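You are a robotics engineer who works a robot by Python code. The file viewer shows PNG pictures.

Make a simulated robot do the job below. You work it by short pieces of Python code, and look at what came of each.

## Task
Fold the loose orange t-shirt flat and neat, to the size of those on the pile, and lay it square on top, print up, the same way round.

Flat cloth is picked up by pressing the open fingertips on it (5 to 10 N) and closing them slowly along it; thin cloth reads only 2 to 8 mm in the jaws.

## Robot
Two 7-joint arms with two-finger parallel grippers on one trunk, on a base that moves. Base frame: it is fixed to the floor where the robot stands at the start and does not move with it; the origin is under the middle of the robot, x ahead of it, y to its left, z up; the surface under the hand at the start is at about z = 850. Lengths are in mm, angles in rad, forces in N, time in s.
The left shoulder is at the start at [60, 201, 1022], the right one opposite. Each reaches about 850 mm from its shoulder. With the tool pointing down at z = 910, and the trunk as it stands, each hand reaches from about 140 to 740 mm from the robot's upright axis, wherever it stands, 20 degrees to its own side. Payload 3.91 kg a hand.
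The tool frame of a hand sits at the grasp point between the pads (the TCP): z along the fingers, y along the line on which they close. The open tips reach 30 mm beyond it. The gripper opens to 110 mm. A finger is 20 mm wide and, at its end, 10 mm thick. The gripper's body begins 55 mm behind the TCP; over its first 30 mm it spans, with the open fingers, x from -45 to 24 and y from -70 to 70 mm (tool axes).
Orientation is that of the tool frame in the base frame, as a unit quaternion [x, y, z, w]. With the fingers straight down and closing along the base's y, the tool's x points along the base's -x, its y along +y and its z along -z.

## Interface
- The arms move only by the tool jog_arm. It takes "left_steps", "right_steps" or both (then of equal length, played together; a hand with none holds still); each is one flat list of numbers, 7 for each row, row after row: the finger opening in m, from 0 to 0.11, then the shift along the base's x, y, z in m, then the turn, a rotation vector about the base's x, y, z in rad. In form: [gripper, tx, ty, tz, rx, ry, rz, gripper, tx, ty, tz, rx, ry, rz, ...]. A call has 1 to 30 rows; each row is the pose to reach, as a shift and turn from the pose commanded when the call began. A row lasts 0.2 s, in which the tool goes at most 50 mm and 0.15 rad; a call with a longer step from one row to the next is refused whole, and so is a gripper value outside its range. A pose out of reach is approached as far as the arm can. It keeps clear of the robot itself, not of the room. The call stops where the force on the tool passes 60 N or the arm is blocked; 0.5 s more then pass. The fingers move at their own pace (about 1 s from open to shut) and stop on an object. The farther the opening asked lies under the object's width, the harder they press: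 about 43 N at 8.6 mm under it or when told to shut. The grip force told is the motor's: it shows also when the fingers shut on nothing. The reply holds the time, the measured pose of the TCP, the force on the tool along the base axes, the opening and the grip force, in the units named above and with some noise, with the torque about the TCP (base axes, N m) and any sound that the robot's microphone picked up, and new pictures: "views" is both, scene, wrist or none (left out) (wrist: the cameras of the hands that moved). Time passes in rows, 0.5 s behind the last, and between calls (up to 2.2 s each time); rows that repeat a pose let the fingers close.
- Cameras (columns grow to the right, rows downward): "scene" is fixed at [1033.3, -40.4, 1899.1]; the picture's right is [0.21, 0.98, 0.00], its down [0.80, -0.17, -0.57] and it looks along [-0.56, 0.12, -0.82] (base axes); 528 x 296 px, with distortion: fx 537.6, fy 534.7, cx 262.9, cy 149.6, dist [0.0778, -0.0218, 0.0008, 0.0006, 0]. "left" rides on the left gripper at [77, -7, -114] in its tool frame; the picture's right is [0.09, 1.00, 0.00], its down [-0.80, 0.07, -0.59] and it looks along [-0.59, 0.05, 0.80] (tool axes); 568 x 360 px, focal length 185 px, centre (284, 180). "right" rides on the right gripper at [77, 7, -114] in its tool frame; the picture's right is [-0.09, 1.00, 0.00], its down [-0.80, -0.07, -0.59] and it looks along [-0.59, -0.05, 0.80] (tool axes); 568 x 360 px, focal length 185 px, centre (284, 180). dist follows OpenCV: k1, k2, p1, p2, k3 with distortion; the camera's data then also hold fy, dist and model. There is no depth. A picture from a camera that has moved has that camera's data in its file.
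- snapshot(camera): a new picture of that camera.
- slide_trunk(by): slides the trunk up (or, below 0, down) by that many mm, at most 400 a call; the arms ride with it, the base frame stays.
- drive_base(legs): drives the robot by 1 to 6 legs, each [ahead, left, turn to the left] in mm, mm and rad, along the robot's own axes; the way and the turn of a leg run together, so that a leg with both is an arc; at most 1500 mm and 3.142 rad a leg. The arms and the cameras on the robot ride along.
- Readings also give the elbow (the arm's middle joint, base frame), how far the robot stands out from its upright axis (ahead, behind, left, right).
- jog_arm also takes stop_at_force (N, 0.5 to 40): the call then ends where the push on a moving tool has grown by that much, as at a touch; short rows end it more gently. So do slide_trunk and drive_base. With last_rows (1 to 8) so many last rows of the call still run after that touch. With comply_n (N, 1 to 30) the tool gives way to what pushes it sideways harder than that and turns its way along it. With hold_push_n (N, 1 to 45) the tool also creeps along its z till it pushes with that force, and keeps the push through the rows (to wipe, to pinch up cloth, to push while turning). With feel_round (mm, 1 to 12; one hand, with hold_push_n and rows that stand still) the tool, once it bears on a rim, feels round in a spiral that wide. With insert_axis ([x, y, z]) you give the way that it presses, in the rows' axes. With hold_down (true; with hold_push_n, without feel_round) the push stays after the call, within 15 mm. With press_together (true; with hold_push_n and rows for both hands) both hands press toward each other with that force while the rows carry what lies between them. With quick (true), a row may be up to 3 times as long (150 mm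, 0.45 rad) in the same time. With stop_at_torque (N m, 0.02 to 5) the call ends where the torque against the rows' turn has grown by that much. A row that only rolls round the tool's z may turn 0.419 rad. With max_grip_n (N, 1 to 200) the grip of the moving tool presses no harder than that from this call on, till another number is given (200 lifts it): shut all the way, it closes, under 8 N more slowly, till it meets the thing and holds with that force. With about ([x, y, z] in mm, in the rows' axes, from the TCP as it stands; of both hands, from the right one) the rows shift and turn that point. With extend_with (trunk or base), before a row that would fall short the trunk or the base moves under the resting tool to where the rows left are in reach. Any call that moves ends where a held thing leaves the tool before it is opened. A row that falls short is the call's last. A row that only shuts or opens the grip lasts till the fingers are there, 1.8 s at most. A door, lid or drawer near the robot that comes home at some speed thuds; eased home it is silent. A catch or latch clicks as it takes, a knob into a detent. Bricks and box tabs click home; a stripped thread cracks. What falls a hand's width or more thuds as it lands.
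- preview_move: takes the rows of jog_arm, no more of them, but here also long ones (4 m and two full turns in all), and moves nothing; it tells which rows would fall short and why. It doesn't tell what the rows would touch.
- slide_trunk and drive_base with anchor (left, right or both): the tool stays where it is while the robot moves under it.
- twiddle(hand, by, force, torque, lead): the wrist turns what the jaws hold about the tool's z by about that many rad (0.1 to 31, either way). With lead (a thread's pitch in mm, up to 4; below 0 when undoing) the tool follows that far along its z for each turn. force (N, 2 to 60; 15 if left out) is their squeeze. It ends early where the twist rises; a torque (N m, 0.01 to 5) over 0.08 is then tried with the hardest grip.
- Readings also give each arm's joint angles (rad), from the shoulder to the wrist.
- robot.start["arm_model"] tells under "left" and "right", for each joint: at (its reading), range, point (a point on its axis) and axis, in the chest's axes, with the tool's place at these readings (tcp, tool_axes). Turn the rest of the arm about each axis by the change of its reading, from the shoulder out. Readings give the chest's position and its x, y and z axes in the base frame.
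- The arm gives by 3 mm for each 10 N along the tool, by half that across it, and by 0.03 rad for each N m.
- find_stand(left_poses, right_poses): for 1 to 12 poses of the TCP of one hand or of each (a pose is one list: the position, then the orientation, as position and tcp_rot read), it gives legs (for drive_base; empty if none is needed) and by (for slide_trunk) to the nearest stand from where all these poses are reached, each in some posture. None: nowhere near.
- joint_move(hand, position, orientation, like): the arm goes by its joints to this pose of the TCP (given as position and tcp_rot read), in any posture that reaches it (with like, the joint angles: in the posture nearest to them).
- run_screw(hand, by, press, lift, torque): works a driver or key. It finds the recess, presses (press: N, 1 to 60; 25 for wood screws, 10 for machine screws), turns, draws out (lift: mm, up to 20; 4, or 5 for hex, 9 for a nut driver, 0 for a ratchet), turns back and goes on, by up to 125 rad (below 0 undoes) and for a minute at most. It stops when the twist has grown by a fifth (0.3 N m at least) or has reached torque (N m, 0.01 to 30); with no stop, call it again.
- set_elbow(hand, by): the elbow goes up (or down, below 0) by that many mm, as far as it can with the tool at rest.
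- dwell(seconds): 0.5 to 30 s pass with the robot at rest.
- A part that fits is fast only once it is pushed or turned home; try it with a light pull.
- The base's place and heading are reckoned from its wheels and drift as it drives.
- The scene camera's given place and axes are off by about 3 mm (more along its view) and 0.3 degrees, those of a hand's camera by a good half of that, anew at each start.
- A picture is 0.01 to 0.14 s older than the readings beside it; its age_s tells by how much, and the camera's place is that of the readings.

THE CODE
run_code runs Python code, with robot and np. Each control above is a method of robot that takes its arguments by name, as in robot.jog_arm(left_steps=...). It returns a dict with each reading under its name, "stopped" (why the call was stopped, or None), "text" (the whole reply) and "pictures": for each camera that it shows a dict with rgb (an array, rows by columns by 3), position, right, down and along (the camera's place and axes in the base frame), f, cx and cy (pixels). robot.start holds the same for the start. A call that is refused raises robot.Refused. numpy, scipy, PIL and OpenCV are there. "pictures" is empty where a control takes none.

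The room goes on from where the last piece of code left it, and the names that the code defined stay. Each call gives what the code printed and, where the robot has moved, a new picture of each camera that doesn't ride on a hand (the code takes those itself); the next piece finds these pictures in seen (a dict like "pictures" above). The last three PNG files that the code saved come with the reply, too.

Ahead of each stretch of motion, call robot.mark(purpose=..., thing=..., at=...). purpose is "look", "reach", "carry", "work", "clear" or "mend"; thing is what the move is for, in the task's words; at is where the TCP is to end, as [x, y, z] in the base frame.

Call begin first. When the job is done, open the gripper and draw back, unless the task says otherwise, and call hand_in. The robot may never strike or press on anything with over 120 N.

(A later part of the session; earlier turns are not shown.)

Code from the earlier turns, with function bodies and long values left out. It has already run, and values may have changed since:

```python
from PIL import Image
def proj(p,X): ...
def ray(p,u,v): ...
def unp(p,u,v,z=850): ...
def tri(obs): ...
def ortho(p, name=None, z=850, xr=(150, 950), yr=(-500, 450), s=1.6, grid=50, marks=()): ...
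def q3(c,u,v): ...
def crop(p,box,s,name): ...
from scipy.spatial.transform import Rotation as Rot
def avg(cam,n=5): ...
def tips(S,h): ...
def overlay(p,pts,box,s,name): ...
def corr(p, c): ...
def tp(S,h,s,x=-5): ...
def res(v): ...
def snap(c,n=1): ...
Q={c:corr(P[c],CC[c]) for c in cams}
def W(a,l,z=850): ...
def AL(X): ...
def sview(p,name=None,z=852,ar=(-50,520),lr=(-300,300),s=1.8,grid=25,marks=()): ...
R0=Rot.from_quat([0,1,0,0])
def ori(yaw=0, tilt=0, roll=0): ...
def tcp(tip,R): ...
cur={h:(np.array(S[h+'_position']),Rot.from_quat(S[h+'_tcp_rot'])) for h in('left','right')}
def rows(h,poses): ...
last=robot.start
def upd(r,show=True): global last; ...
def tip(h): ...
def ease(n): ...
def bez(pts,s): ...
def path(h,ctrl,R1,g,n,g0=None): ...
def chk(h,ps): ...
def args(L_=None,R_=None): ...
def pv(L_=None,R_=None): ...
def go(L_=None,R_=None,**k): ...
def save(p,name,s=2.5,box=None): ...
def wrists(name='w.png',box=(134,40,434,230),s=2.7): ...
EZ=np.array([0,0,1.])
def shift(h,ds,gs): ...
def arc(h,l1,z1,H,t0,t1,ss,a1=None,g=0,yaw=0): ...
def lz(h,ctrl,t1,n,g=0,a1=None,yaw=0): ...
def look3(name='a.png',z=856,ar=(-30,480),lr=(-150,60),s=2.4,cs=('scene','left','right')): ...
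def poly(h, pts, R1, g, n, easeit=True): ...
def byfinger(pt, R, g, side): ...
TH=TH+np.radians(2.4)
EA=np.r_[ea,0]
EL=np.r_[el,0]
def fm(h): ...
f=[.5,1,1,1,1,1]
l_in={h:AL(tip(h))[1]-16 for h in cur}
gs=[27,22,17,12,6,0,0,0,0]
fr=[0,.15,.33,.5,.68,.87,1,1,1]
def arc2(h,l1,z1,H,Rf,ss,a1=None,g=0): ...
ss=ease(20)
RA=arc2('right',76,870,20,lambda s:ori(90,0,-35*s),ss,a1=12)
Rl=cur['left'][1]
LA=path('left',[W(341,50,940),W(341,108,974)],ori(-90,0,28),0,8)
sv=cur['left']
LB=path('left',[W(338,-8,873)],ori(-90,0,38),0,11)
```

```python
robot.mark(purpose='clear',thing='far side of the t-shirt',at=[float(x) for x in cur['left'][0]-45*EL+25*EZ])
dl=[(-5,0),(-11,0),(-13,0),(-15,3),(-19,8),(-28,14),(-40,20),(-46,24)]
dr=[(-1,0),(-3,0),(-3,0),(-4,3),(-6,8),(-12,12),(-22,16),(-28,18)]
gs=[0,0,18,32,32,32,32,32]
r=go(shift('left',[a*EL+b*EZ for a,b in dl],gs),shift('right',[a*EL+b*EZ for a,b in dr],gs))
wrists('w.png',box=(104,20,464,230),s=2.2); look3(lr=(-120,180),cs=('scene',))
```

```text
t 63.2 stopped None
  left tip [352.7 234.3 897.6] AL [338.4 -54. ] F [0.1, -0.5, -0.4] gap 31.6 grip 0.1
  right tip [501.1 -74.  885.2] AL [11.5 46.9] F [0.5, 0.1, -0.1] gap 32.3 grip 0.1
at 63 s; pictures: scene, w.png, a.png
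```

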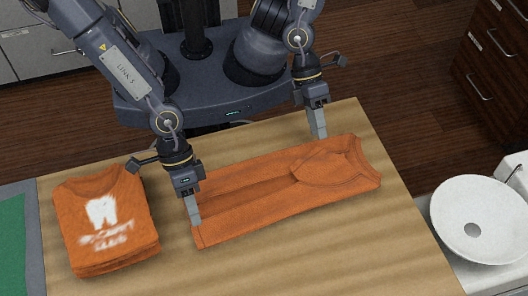

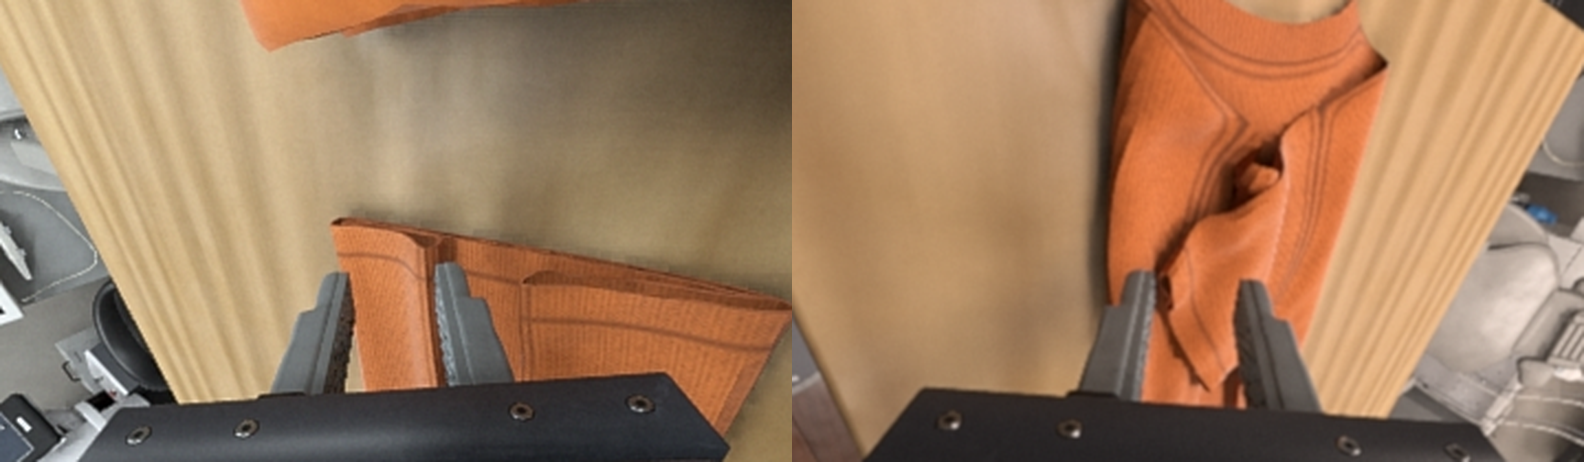

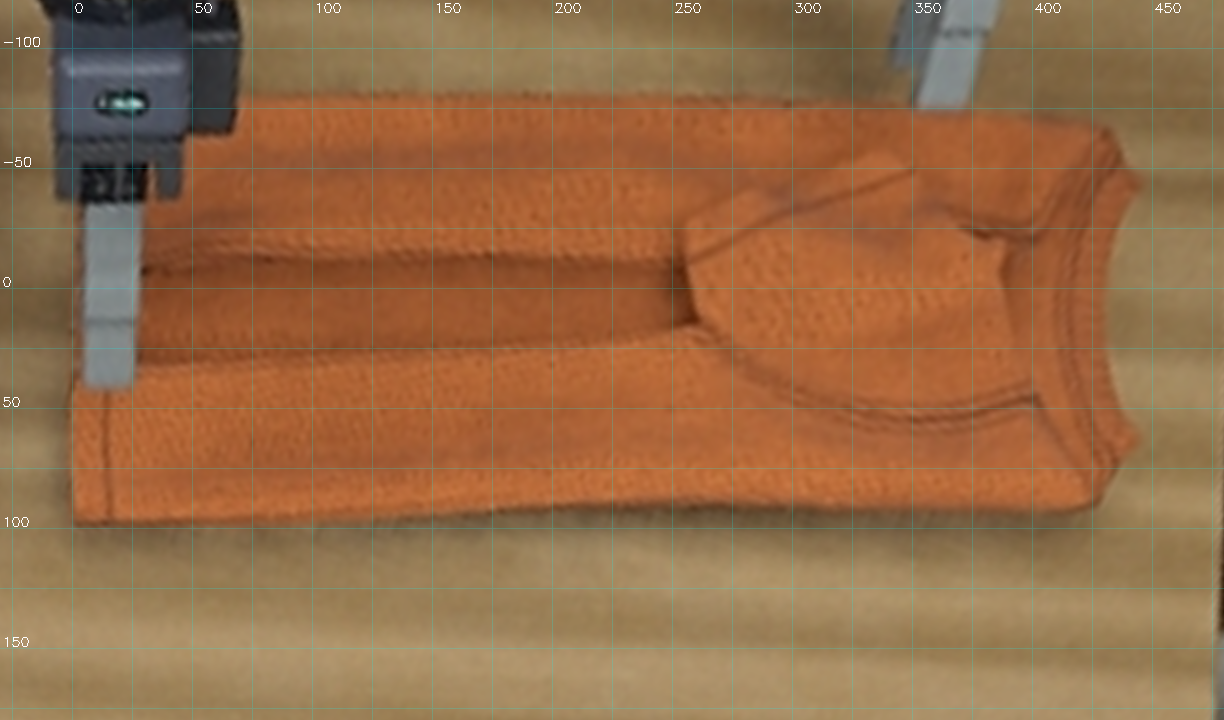

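```python
Q['scene']=snap('scene',6); sview(Q['scene'],'a.png',z=856,ar=(330,480),lr=(-100,120),s=5)
def P_(a,l,z,R,g=30): return (g,tcp(W(a,l,z),R),R)
print(last['left_joint angles'],last['right_joint angles'])
# X: left far, right near
Lx=[P_(380,30,950,ori(-135)),P_(413,78,900,ori(-179)),P_(413,78,852,ori(-179)),P_(220,78,1020,ori(-179,0,-18)),P_(35,78,872,ori(-179,0,-35))]
Rx=[P_(150,-57,950,ori(45)),P_(413,-57,900,ori(0)),P_(413,-57,852,ori(0)),P_(220,-57,1020,ori(0,0,18)),P_(35,-57,872,ori(0,0,35))]
pv(Lx,Rx)
Ly=[P_(380,-57,950,ori(-45)),P_(413,-57,900,ori(0,20)),P_(413,-57,852,ori(0,20)),P_(220,-57,1020,ori(0,10,18)),P_(35,-57,872,ori(0,0,35))]
Ry=[P_(200,78,950,ori(135)),P_(413,78,900,ori(179,-20)),P_(413,78,852,ori(179,-20)),P_(220,78,1020,ori(179,-10,-18)),P_(35,78,872,ori(179,0,-35))]
pv(Ly,Ry)
```

```text
[-0.494, 0.014, -0.421, 2.648, -2.014, 0.454, 0.44] [-0.363, 0.548, 0.007, 2.079, -1.574, 0.401, 0.002]
[array([262.003,   1.017]), array([267.711,   0.987])] every row is in reach
[array([262.934,   1.016]), array([263.001,   0.979])] left hand would fall short: row 5 (row 5: the arm would meet the other arm; short by 3.0 mm and 0.0 rad; no clear posture reaches the last pose from here; it does with the base -71.0 mm ahead and -71.0 to the left and the trunk moved by -150.0; it does with the tool turned by [0.524, 0.07, 0.0] rad about the base axes; with extend_with the robot looks for a place from which the rows are in reach)
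at 63 s; pictures: scene, a.png
```

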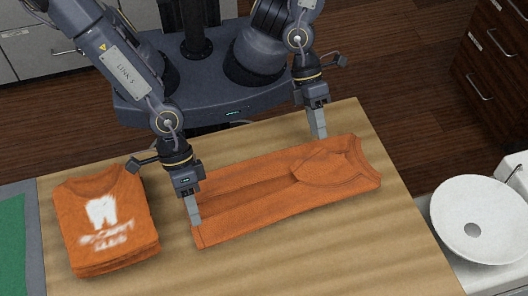

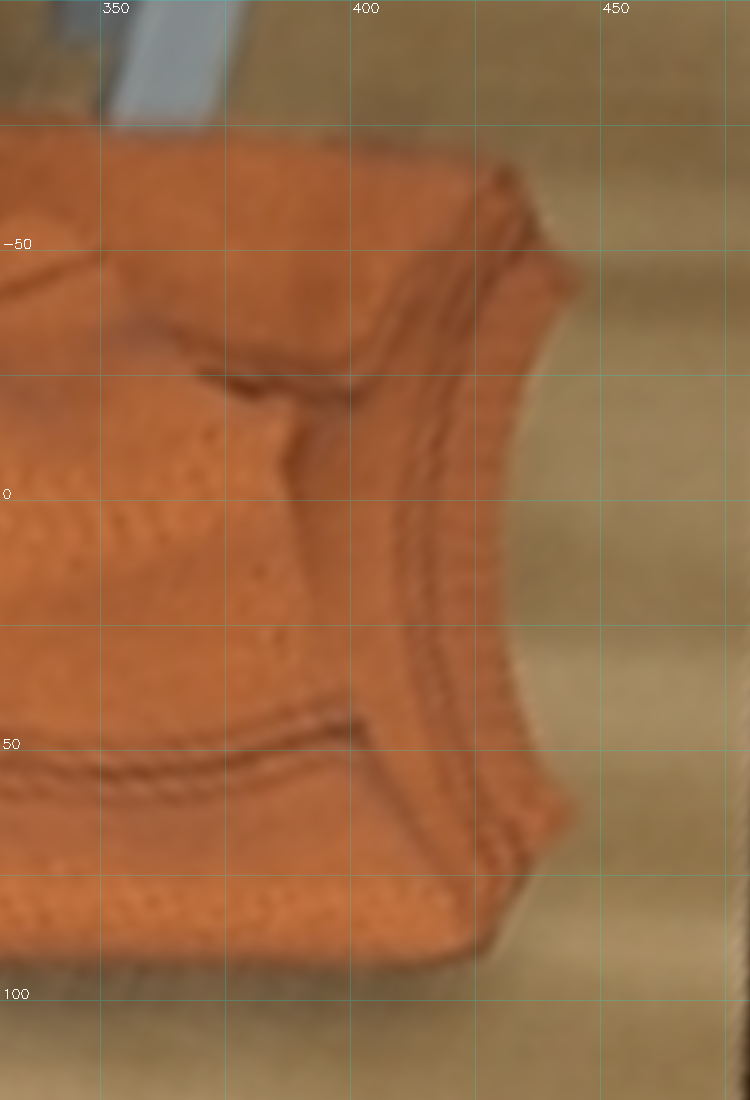

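```python
def wori(yaw,lean_l=0,lean_a=0):
    # fingers point toward +l by lean_l, then toward +a by lean_a (deg); yaw from the shirt's frame
    B=Rot.from_euler('z',TH)
    return B*Rot.from_euler('x',np.radians(lean_a))*Rot.from_euler('y',-np.radians(lean_l))*Rot.from_euler('z',np.radians(yaw))*R0
for tl_,tr_ in((20,20),(20,16),(22,12)):
  for te in((12,0),(10,-5)):
    Ly=[P_(380,-52,930,wori(-45,25)),P_(413,-52,900,wori(0,tl_)),P_(413,-52,852,wori(0,tl_)),P_(320,-52,940,wori(0,tl_-2,6)),P_(220,-52,1030,wori(0,16,13)),P_(120,-52,950,wori(0,14,20)),P_(35,-52,874,wori(0,te[0],27)),P_(20,-60,900,wori(0,te[0],0)),P_(20,-60,856,wori(0,te[0],0))]
    Ry=[P_(200,80,950,wori(135,25)),P_(413,80,900,wori(179,tr_)),P_(413,80,852,wori(179,tr_)),P_(320,80,940,wori(179,tr_-4,6)),P_(220,80,1030,wori(179,8,13)),P_(120,80,950,wori(179,3,20)),P_(35,80,874,wori(179,te[1],27)),P_(20,78,900,wori(179,te[1],0)),P_(20,78,856,wori(179,te[1],0))]
    print(tl_,tr_,te); pv(Ly,Ry)
```

```text
20 20 (12, 0)
[array([136.984,   0.816]), array([218.577,   0.799])] every row is in reach
20 20 (10, -5)
[array([136.984,   0.816]), array([218.577,   0.799])] every row is in reach
20 16 (12, 0)
[array([136.984,   0.816]), array([218.463,   0.799])] every row is in reach
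20 16 (10, -5)
[array([136.984,   0.816]), array([218.463,   0.799])] every row is in reach
22 12 (12, 0)
[array([137.244,   0.816]), array([218.402,   0.799])] every row is in reach
22 12 (10, -5)
[array([137.244,   0.816]), array([218.402,   0.799])] every row is in reach
at 63 s; pictures: scene
```

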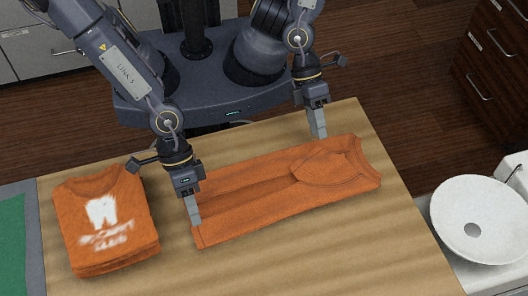

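```python
RL=wori(0,20); RR=wori(179.5,14)
tl=W(413,-55,876); tr=W(412,78,876)
LA=path('left',[W(370,-55,925),tl+[0,0,35],tl],RL,34,18); RA=path('right',[W(60,90,950),W(380,120,950),tr+[0,0,40],tr],RR,34,18)
pv(LA,RA)
```

```text
[array([7.35 , 0.126]), array([49.293,  0.126])] every row is in reach
at 63 s; pictures: scene
```

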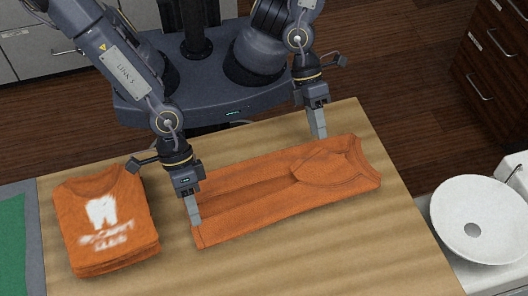

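```python
LA=path('left',[W(370,-55,925),tl+[0,0,35],tl],RL,34,20); RA=path('right',[W(60,90,950),W(380,120,950),tr+[0,0,40],tr],RR,34,20)
robot.mark(purpose='reach',thing='shoulders of the t-shirt',at=[float(x) for x in tcp(W(413,-52,854),RL)])
r=go(LA,RA)
wrists('w.png',box=(104,20,464,230),s=2.2)
Image.fromarray(np.hstack([sview(Q['right'],z=856,ar=(340,480),lr=(-10,130),s=5,marks=fm('right')),sview(Q['left'],z=856,ar=(340,480),lr=(-110,30),s=5,marks=fm('left'))])).save('b.png')
print(r['left_joint angles'],r['right_joint angles'])
```

```text
t 68.2 stopped None
  left tip [340.6 308.1 875.9] AL [413.2 -55. ] F [0.3, -0.3, -0.4] gap 34.7 grip 0.2
  right tip [471.6 327.7 876.3] AL [413.1  77.5] F [0.3, 0.1, 0.0] gap 32.3 grip 0.1
[-0.305, 0.014, -0.606, 2.409, -0.784, 0.361, 0.476] [-0.859, 1.536, 0.524, 0.464, -0.934, 1.384, -2.124]
at 68 s; pictures: scene, w.png, b.png
```

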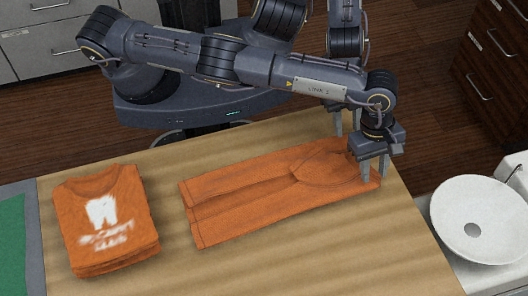

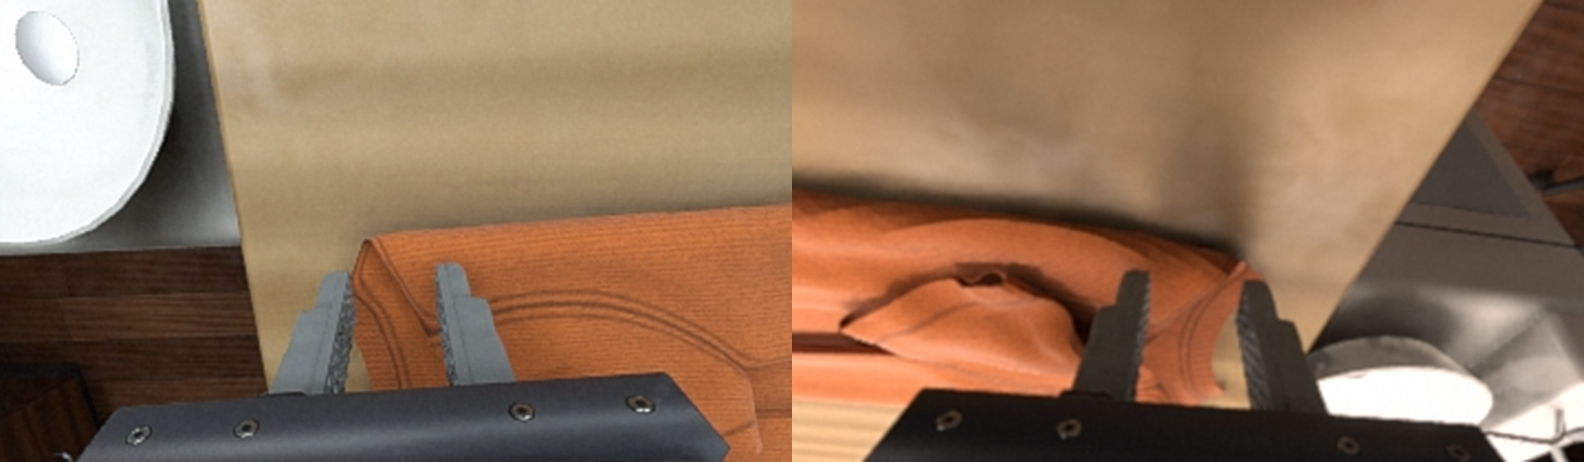

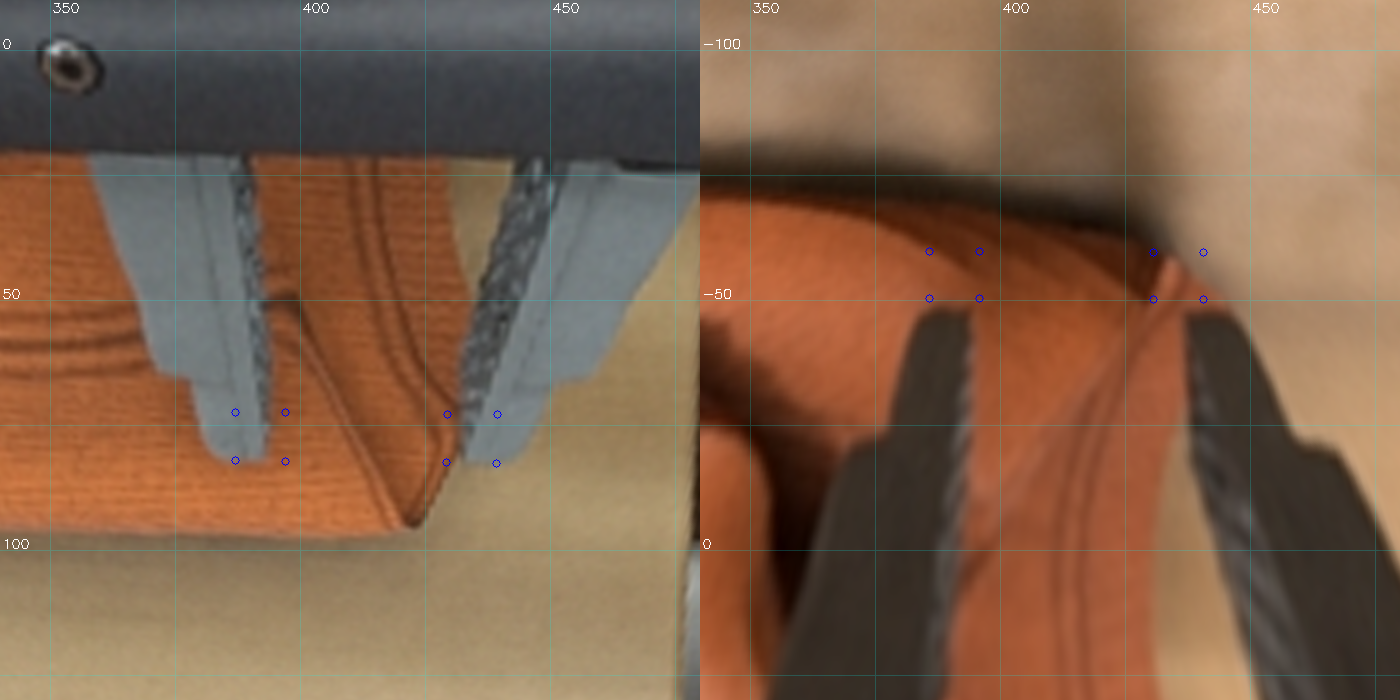

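```python
f=[.4,.8,1,1,1,1,1]
r=go(shift('left',[k*(-2*EA+1*EL-16*EZ) for k in f],[34]*7),shift('right',[k*(-3.5*EA+1*EL-16*EZ) for k in f],[33]*7),hold_push_n=7)
wrists('w0.png')
gs=[28,23,17,12,6,0,0,0,0]
fr=[0.08,.25,.43,.62,.8,.95,1,1,1]
r=go(shift('left',[-15.5*f*EA for f in fr],gs),shift('right',[-14.5*f*EA for f in fr],gs),hold_push_n=7)
wrists('w.png'); look3(lr=(-120,130),cs=('scene',))
```

```text
t 70.0 stopped None
  left tip [344.5 305.7 855.6] AL [410.3 -51.5] F [0.0, -0.2, 6.7] gap 33.7 grip 0.0
  right tip [475.4 324.2 855.7] AL [409.1  80.7] F [-0.2, 2.2, 7.7] gap 32.0 grip 0.1
t 72.0 stopped None
  left tip [346.9 291.7 855.6] AL [396.1 -51.2] F [-0.4, 1.9, 6.5] gap 7.1 grip 5.4
  right tip [477.1 310.6 855.6] AL [395.4  80.3] F [-0.7, 1.1, 6.9] gap 2.0 grip 43.4
at 72 s; pictures: scene, w0.png, w.png, a.png
```

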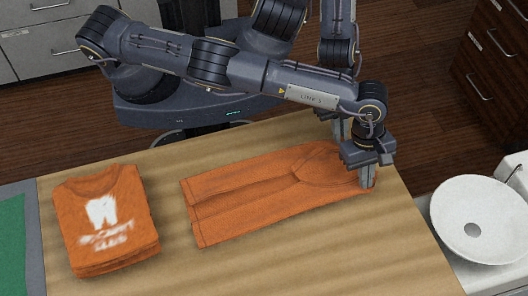

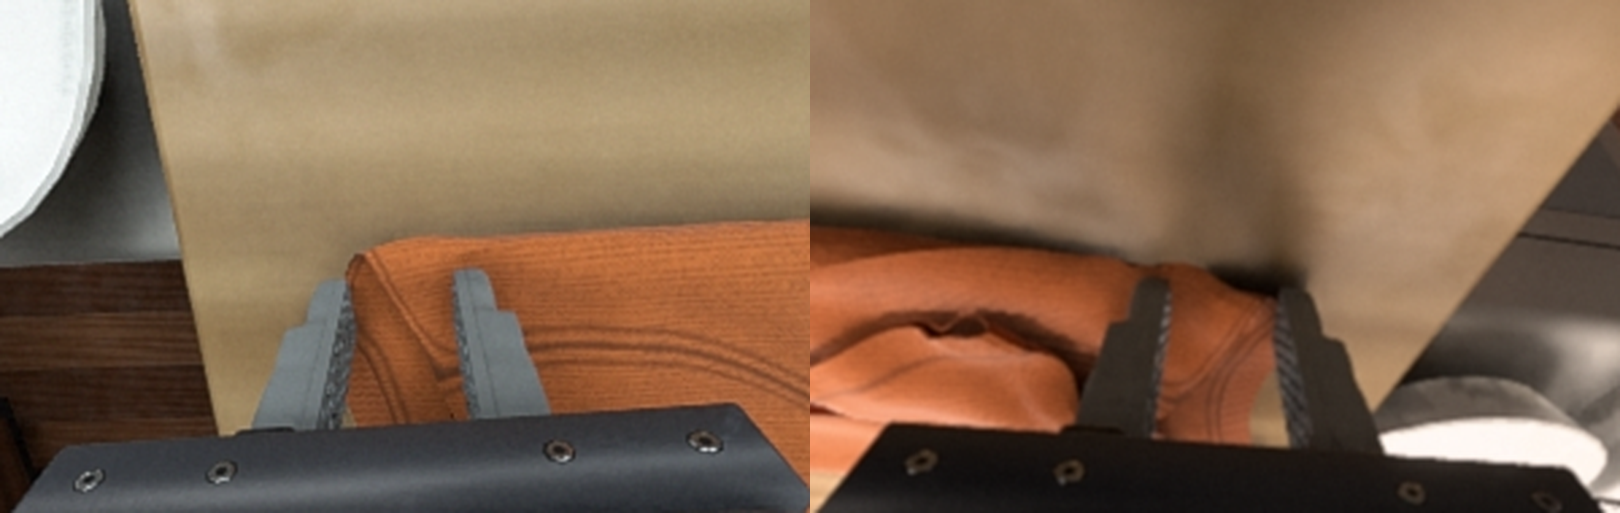

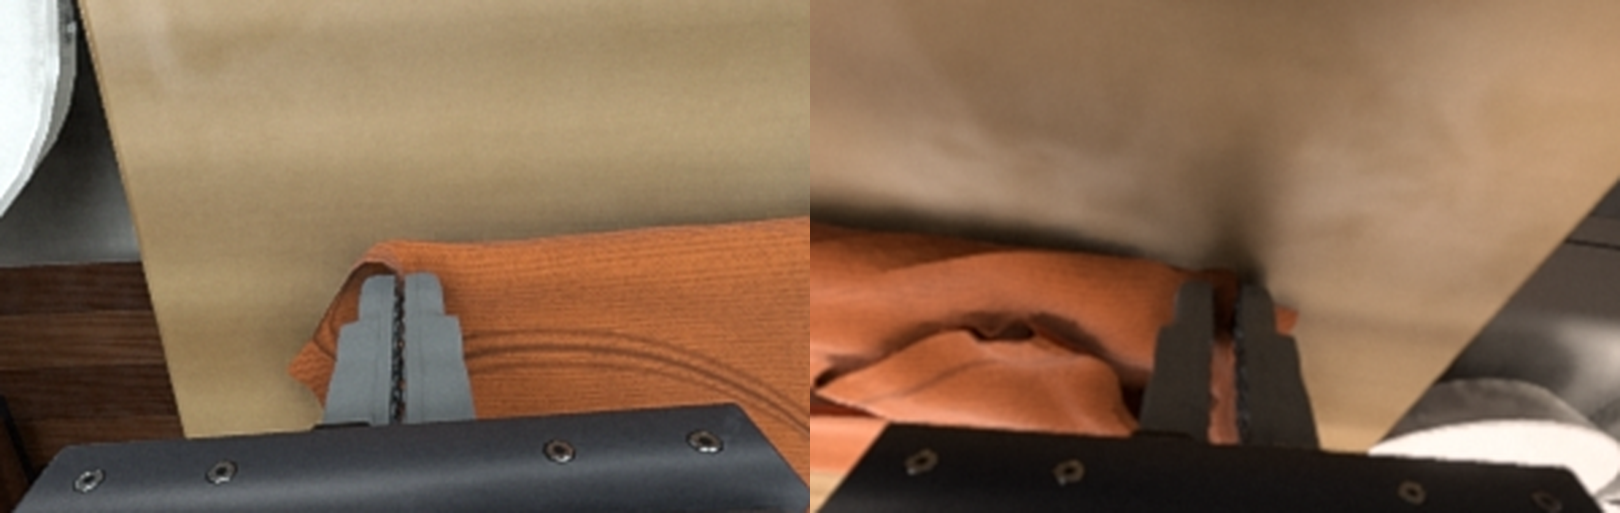

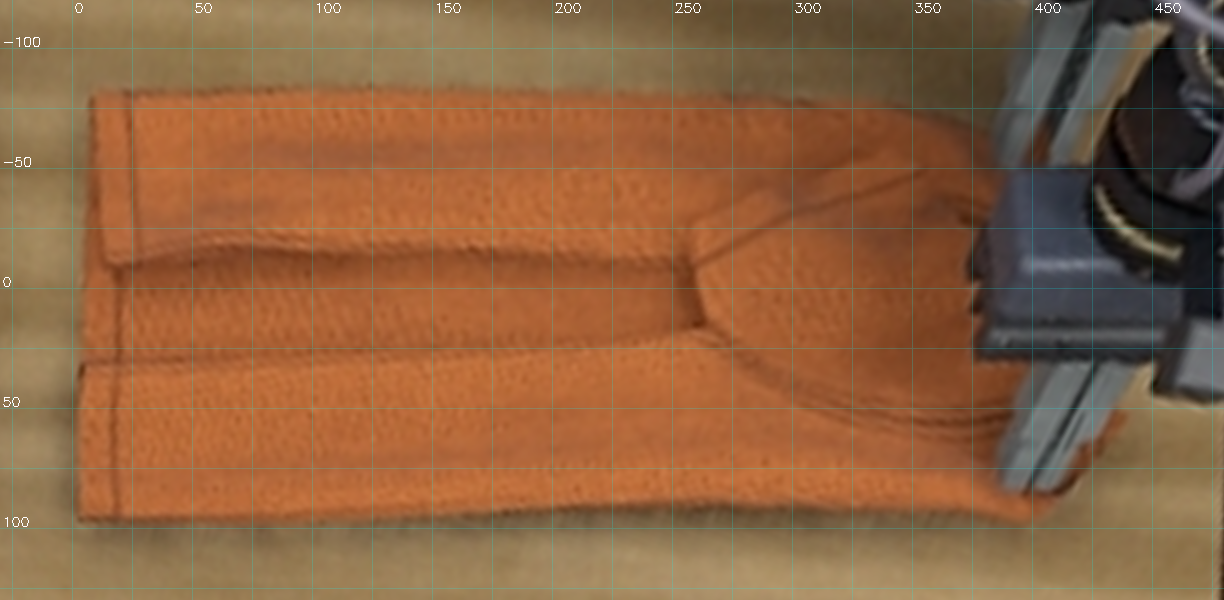

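```python
Q['right']=snap('right',6);Q['left']=snap('left',6);Q['scene']=snap('scene',6)
save(Q['right'],'a.png',12,(225,110,335,205)); save(Q['left'],'b.png',12,(235,110,345,210)); save(Q['scene'],'c.png',12,(300,115,410,210))
print(last['text'])
```

```text
clock: 72.0
left_position: [336.7, 290.3, 883.8]
left_tcp_rot: [-0.072, 0.982, 0.011, 0.173]
left_contact_force: [-0.4, 1.9, 6.5]
left_mean force: [-0.45, 1.66, 6.59]
left_ft_torque: [0.01, 0.0, -0.01]
left_finger_gap: 7.1
left_grasp_force: 5.4
left_joint angles: [-0.365, 0.136, -0.656, 2.431, -0.902, 0.237, 0.661]
left_elbow: [103.0, 301.0, 1342.0]
right_position: [469.8, 309.5, 884.7]
right_tcp_rot: [0.99, 0.068, 0.123, -0.01]
right_contact_force: [-0.7, 1.1, 6.9]
right_mean force: [-0.37, 1.49, 6.6]
right_ft_torque: [-0.02, 0.07, 0.0]
right_finger_gap: 2.0
right_grasp_force: 43.4
right_joint angles: [-0.799, 1.499, 0.504, 0.609, -0.937, 1.302, -2.077]
right_elbow: [295.0, 17.0, 1127.0]
left joints allow a turn about the tool's z of: [2.967, -2.967]
right joints allow a turn about the tool's z of: [5.236, -0.873]
trunk travel left (down, up): [-466.0, 124.0]
robot x, y, heading: [3.5, -0.2, -0.001]
stands out: [540.0, 290.0, 370.0, 300.0]
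chest position: [0.9, 1.5, 1021.6]
chest axes: [[1.0, 0.0, -0.0008], [0.0, 1.0, -0.0014], [0.0008, 0.0014, 1.0]]
at 72 s; pictures: a.png, b.png, c.png
```

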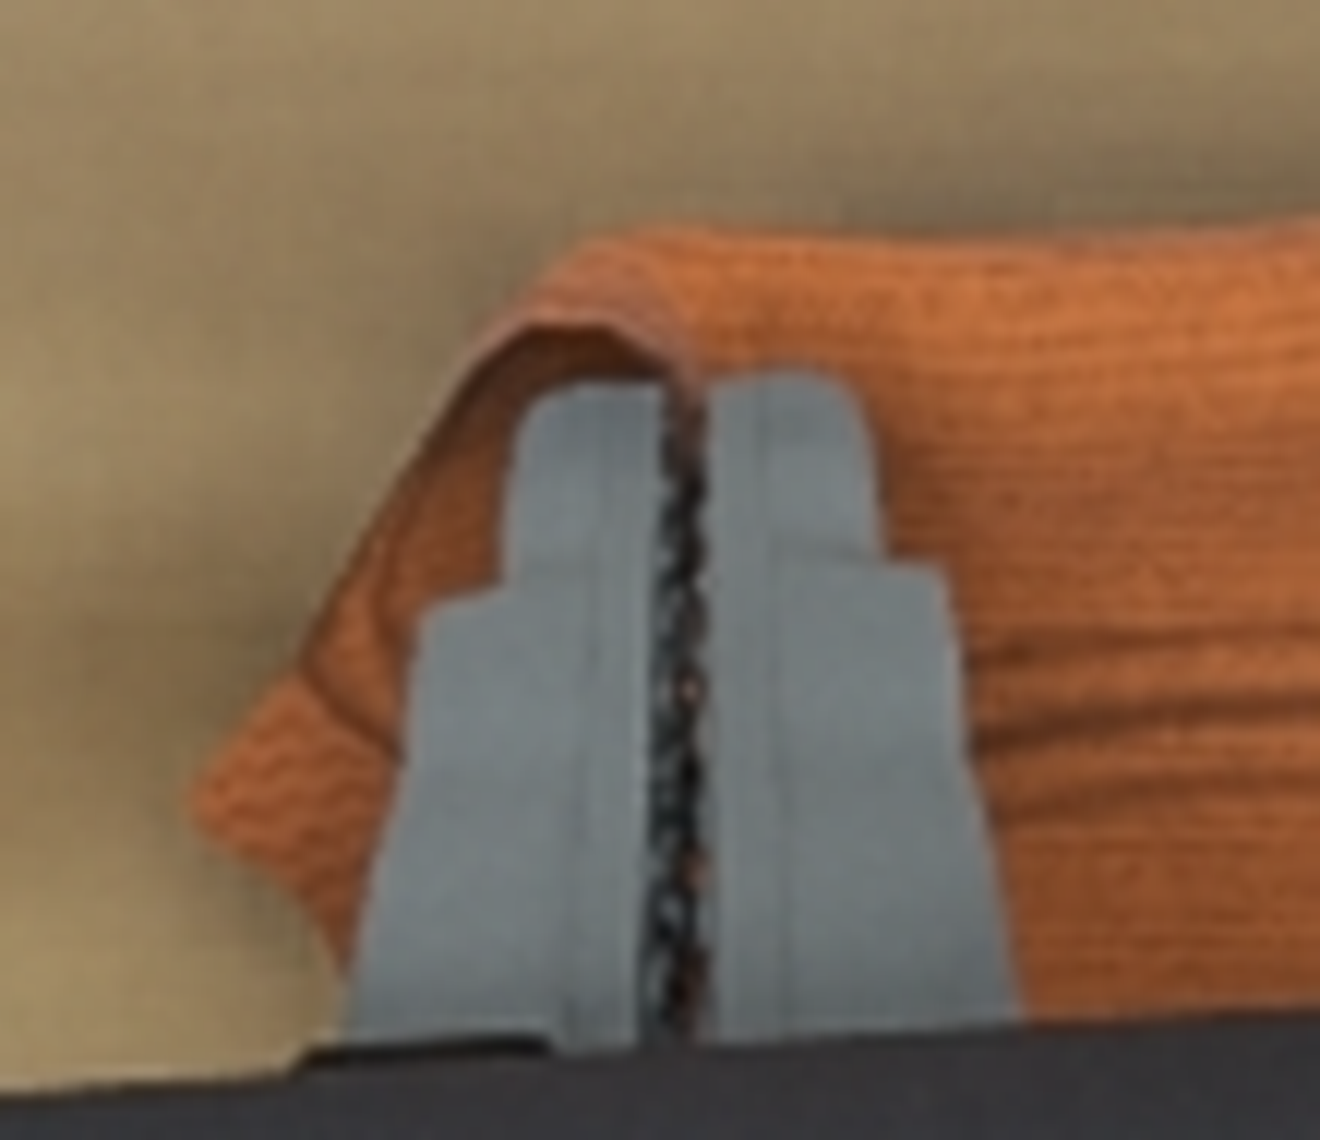

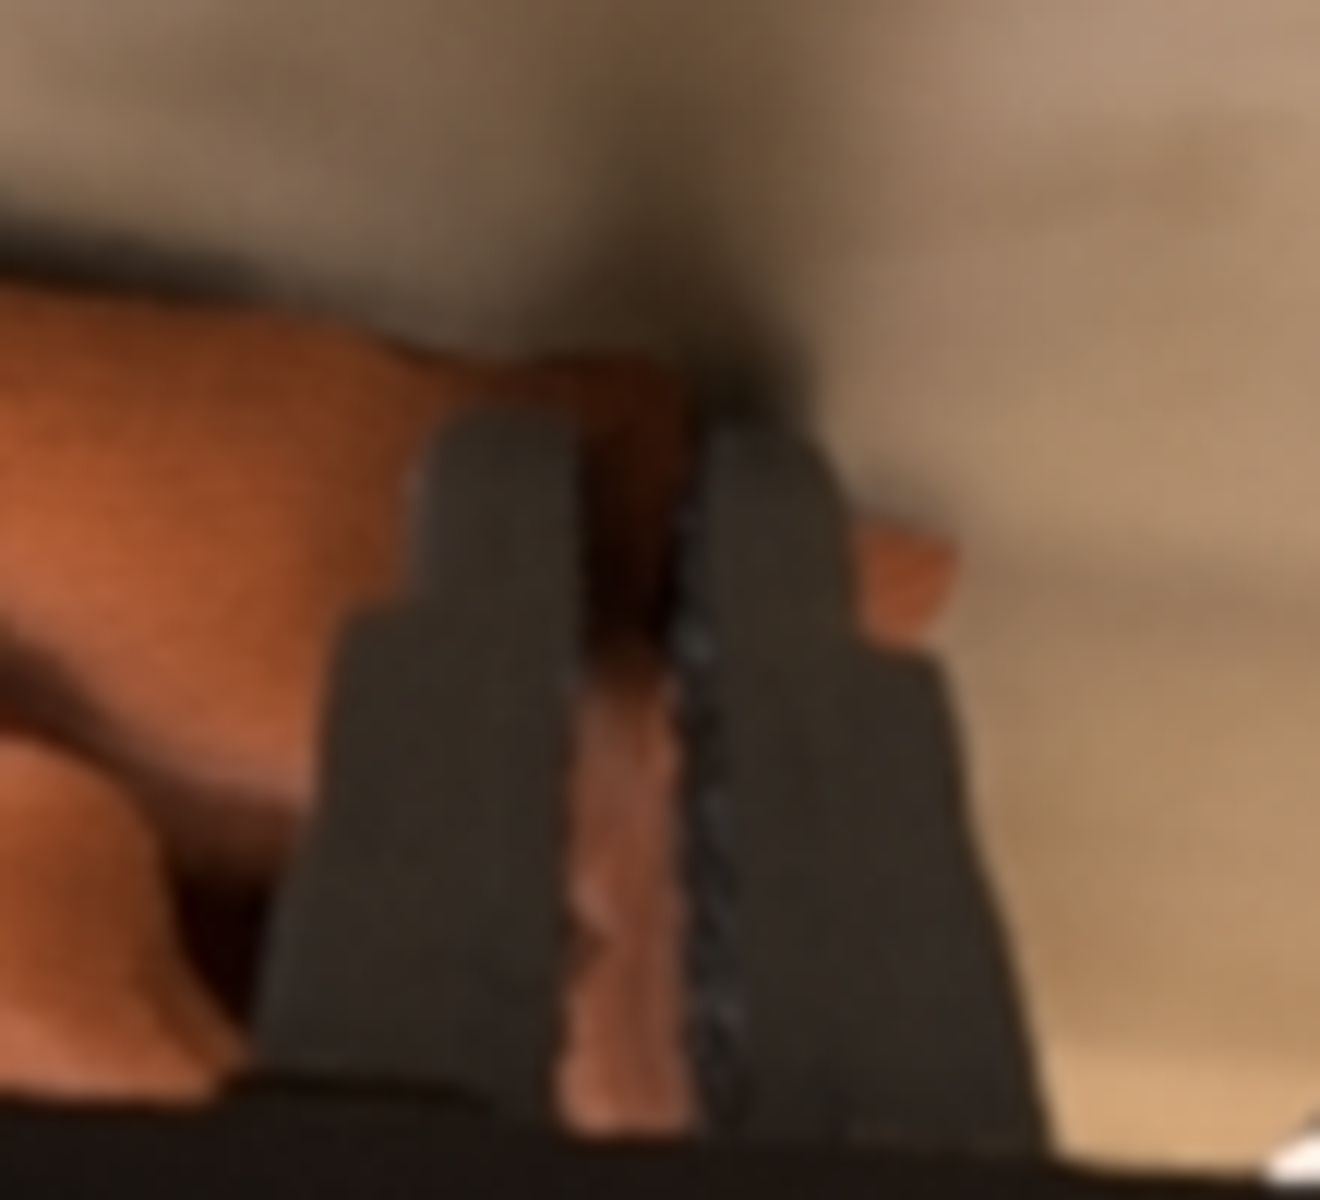

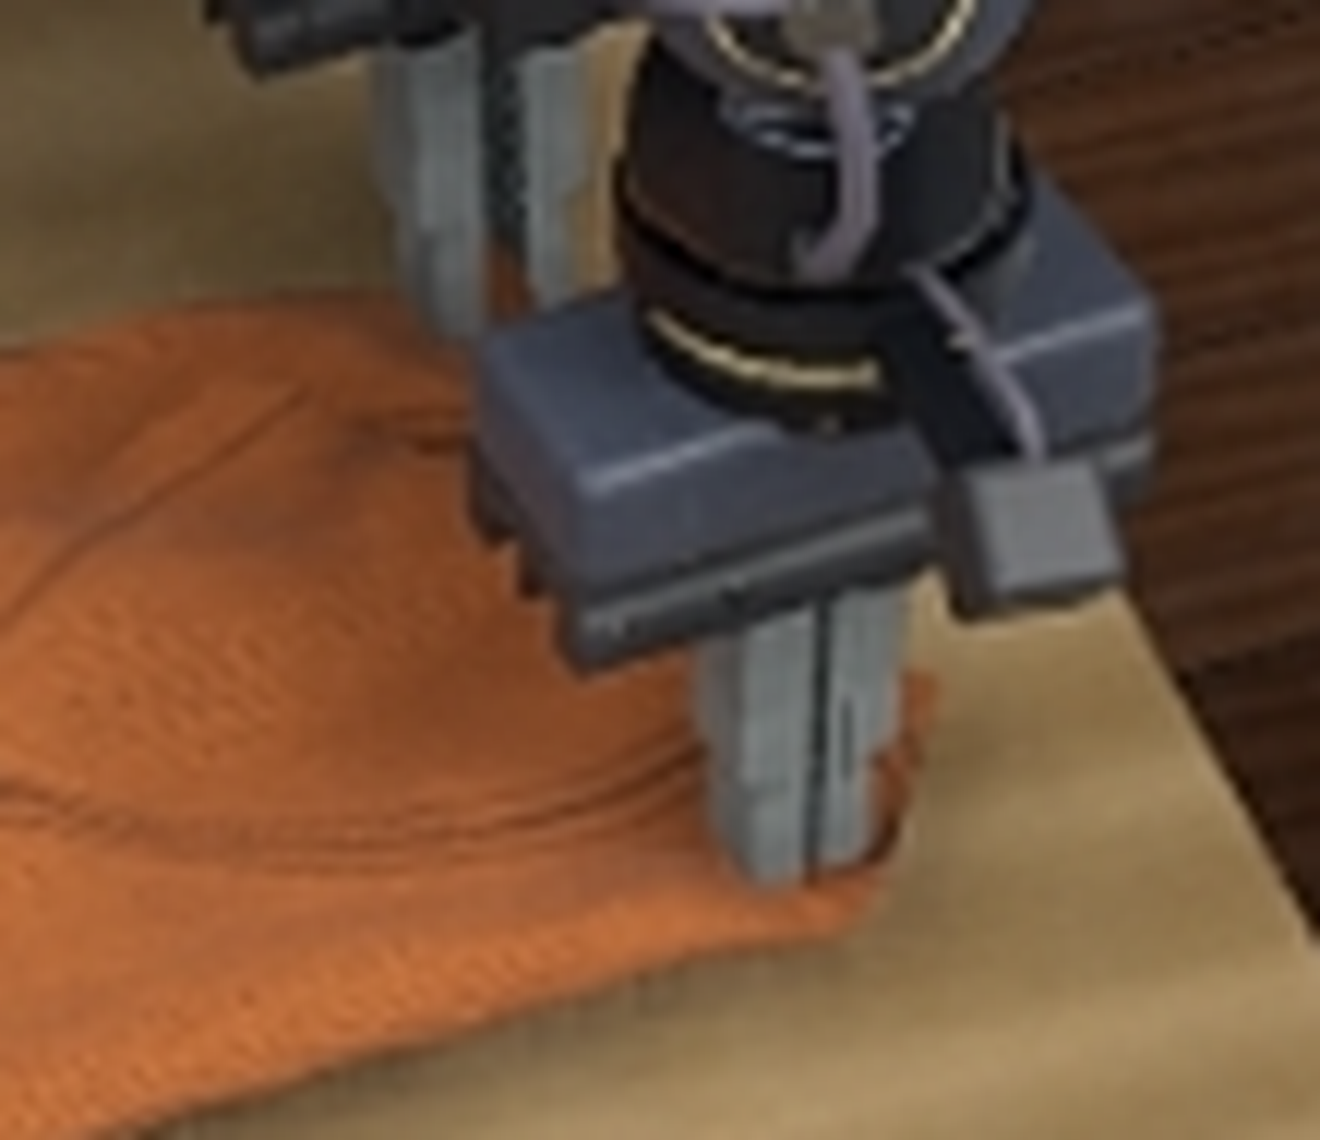

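```python
robot.mark(purpose='mend',thing='grip the far shoulder of the t-shirt anew',at=[float(x) for x in cur['right'][0]])
RA=[]
for g,a,l,z,ro in [(12,396,80.5,858,0),(24,400,81,861,-1),(36,405,82,864,-2),(36,409,83,864,-3),(36,409,83.5,861,-3),(36,409,83.5,857.5,-3)]:
    RA.append(P_(a,l,z,wori(179.5,14,ro),g))
r=go(None,RA)
Q['right']=snap('right',4)
save(Q['right'],'a.png',9,(215,100,365,205)); sview(Q['right'],'b.png',z=855,ar=(350,470),lr=(20,120),s=7,marks=fm('right'))
```

```text
t 73.7 stopped None
  left tip [347.  291.6 855.6] AL [396.  -51.2] F [-0.1, 1.3, 6.2] gap 7.1 grip 6.1
  right tip [479.1 323.5 855. ] AL [407.8  84.3] F [-0.5, 0.0, 3.8] gap 35.4 grip 0.0
at 74 s; pictures: scene, a.png, b.png
```

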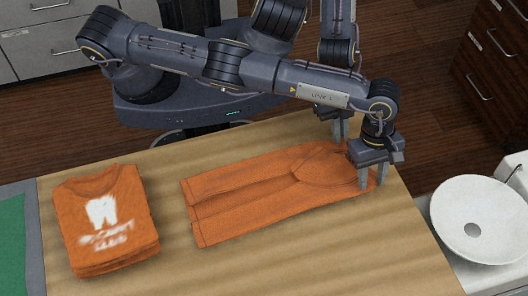

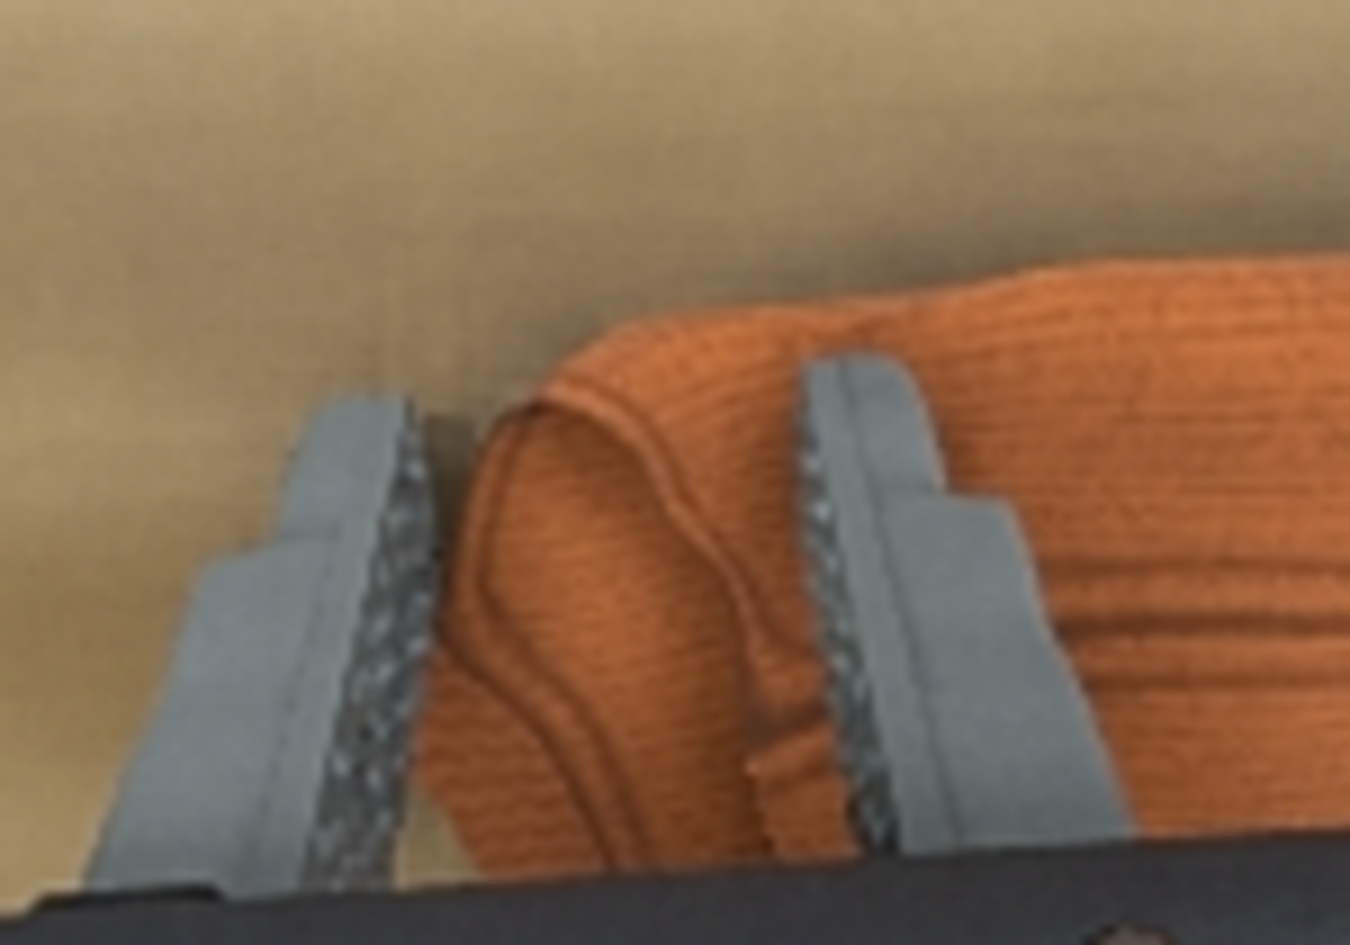

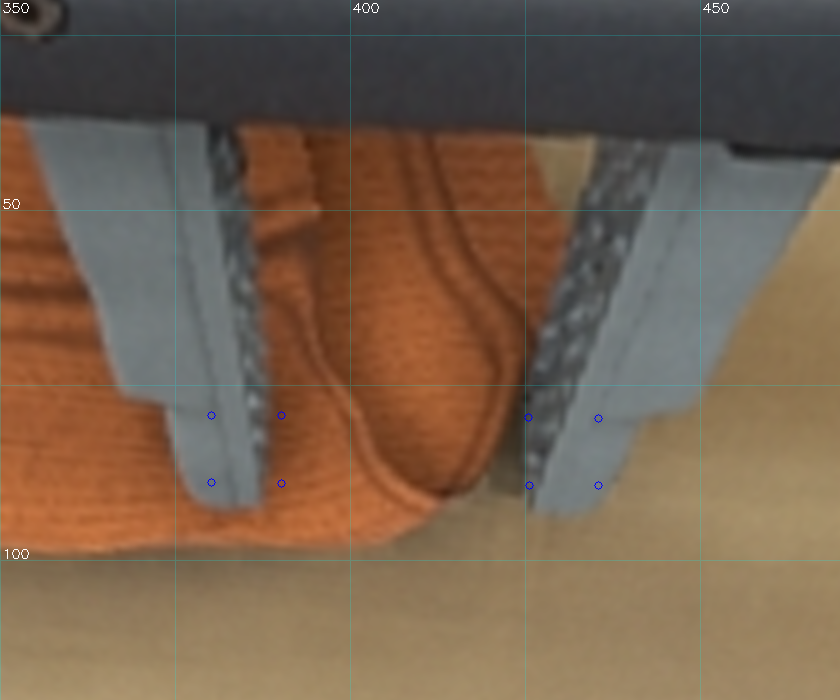

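```python
g0=last['right_finger_gap']; Rr=cur['right'][1]
print(Rr.apply([0,1,0])@EA)
pin=tip('right')+Rr.apply([0,g0/2+5,0])   # inner finger (tool +y points to the hem)
seq=[(35,35,-5),(35,35,-6),(29,34,-6.2),(23,28,-6.8),(17,22,-7.5),(11,16,-8.3),(5,10,-9.2),(0,6,-10),(0,5,-10),(0,5,-10),(0,5,-10)]
RA=[]
for gc,ga,ro in seq:
    R=wori(179.5,14,ro); RA.append((gc,tcp(byfinger(pin,R,ga,1),R),R))
LA=shift('left',[0*EZ]*len(seq),[0]*len(seq))
r=go(LA,RA,hold_push_n=7)
wrists('w.png'); look3(lr=(-120,130),cs=('scene',))
save(Q['right'],'b.png',9,(215,100,365,205))
```

```text
-0.9988256119968402
t 76.0 stopped None
  left tip [346.9 291.4 855.6] AL [395.8 -51.2] F [-0.1, 0.6, 5.9] gap 7.1 grip 6.3
  right tip [481.7 309.1 855.1] AL [393.3  84.7] F [-0.2, 1.5, 7.3] gap 6.1 grip 8.4
at 78 s; pictures: scene, w.png, a.png, b.png
```

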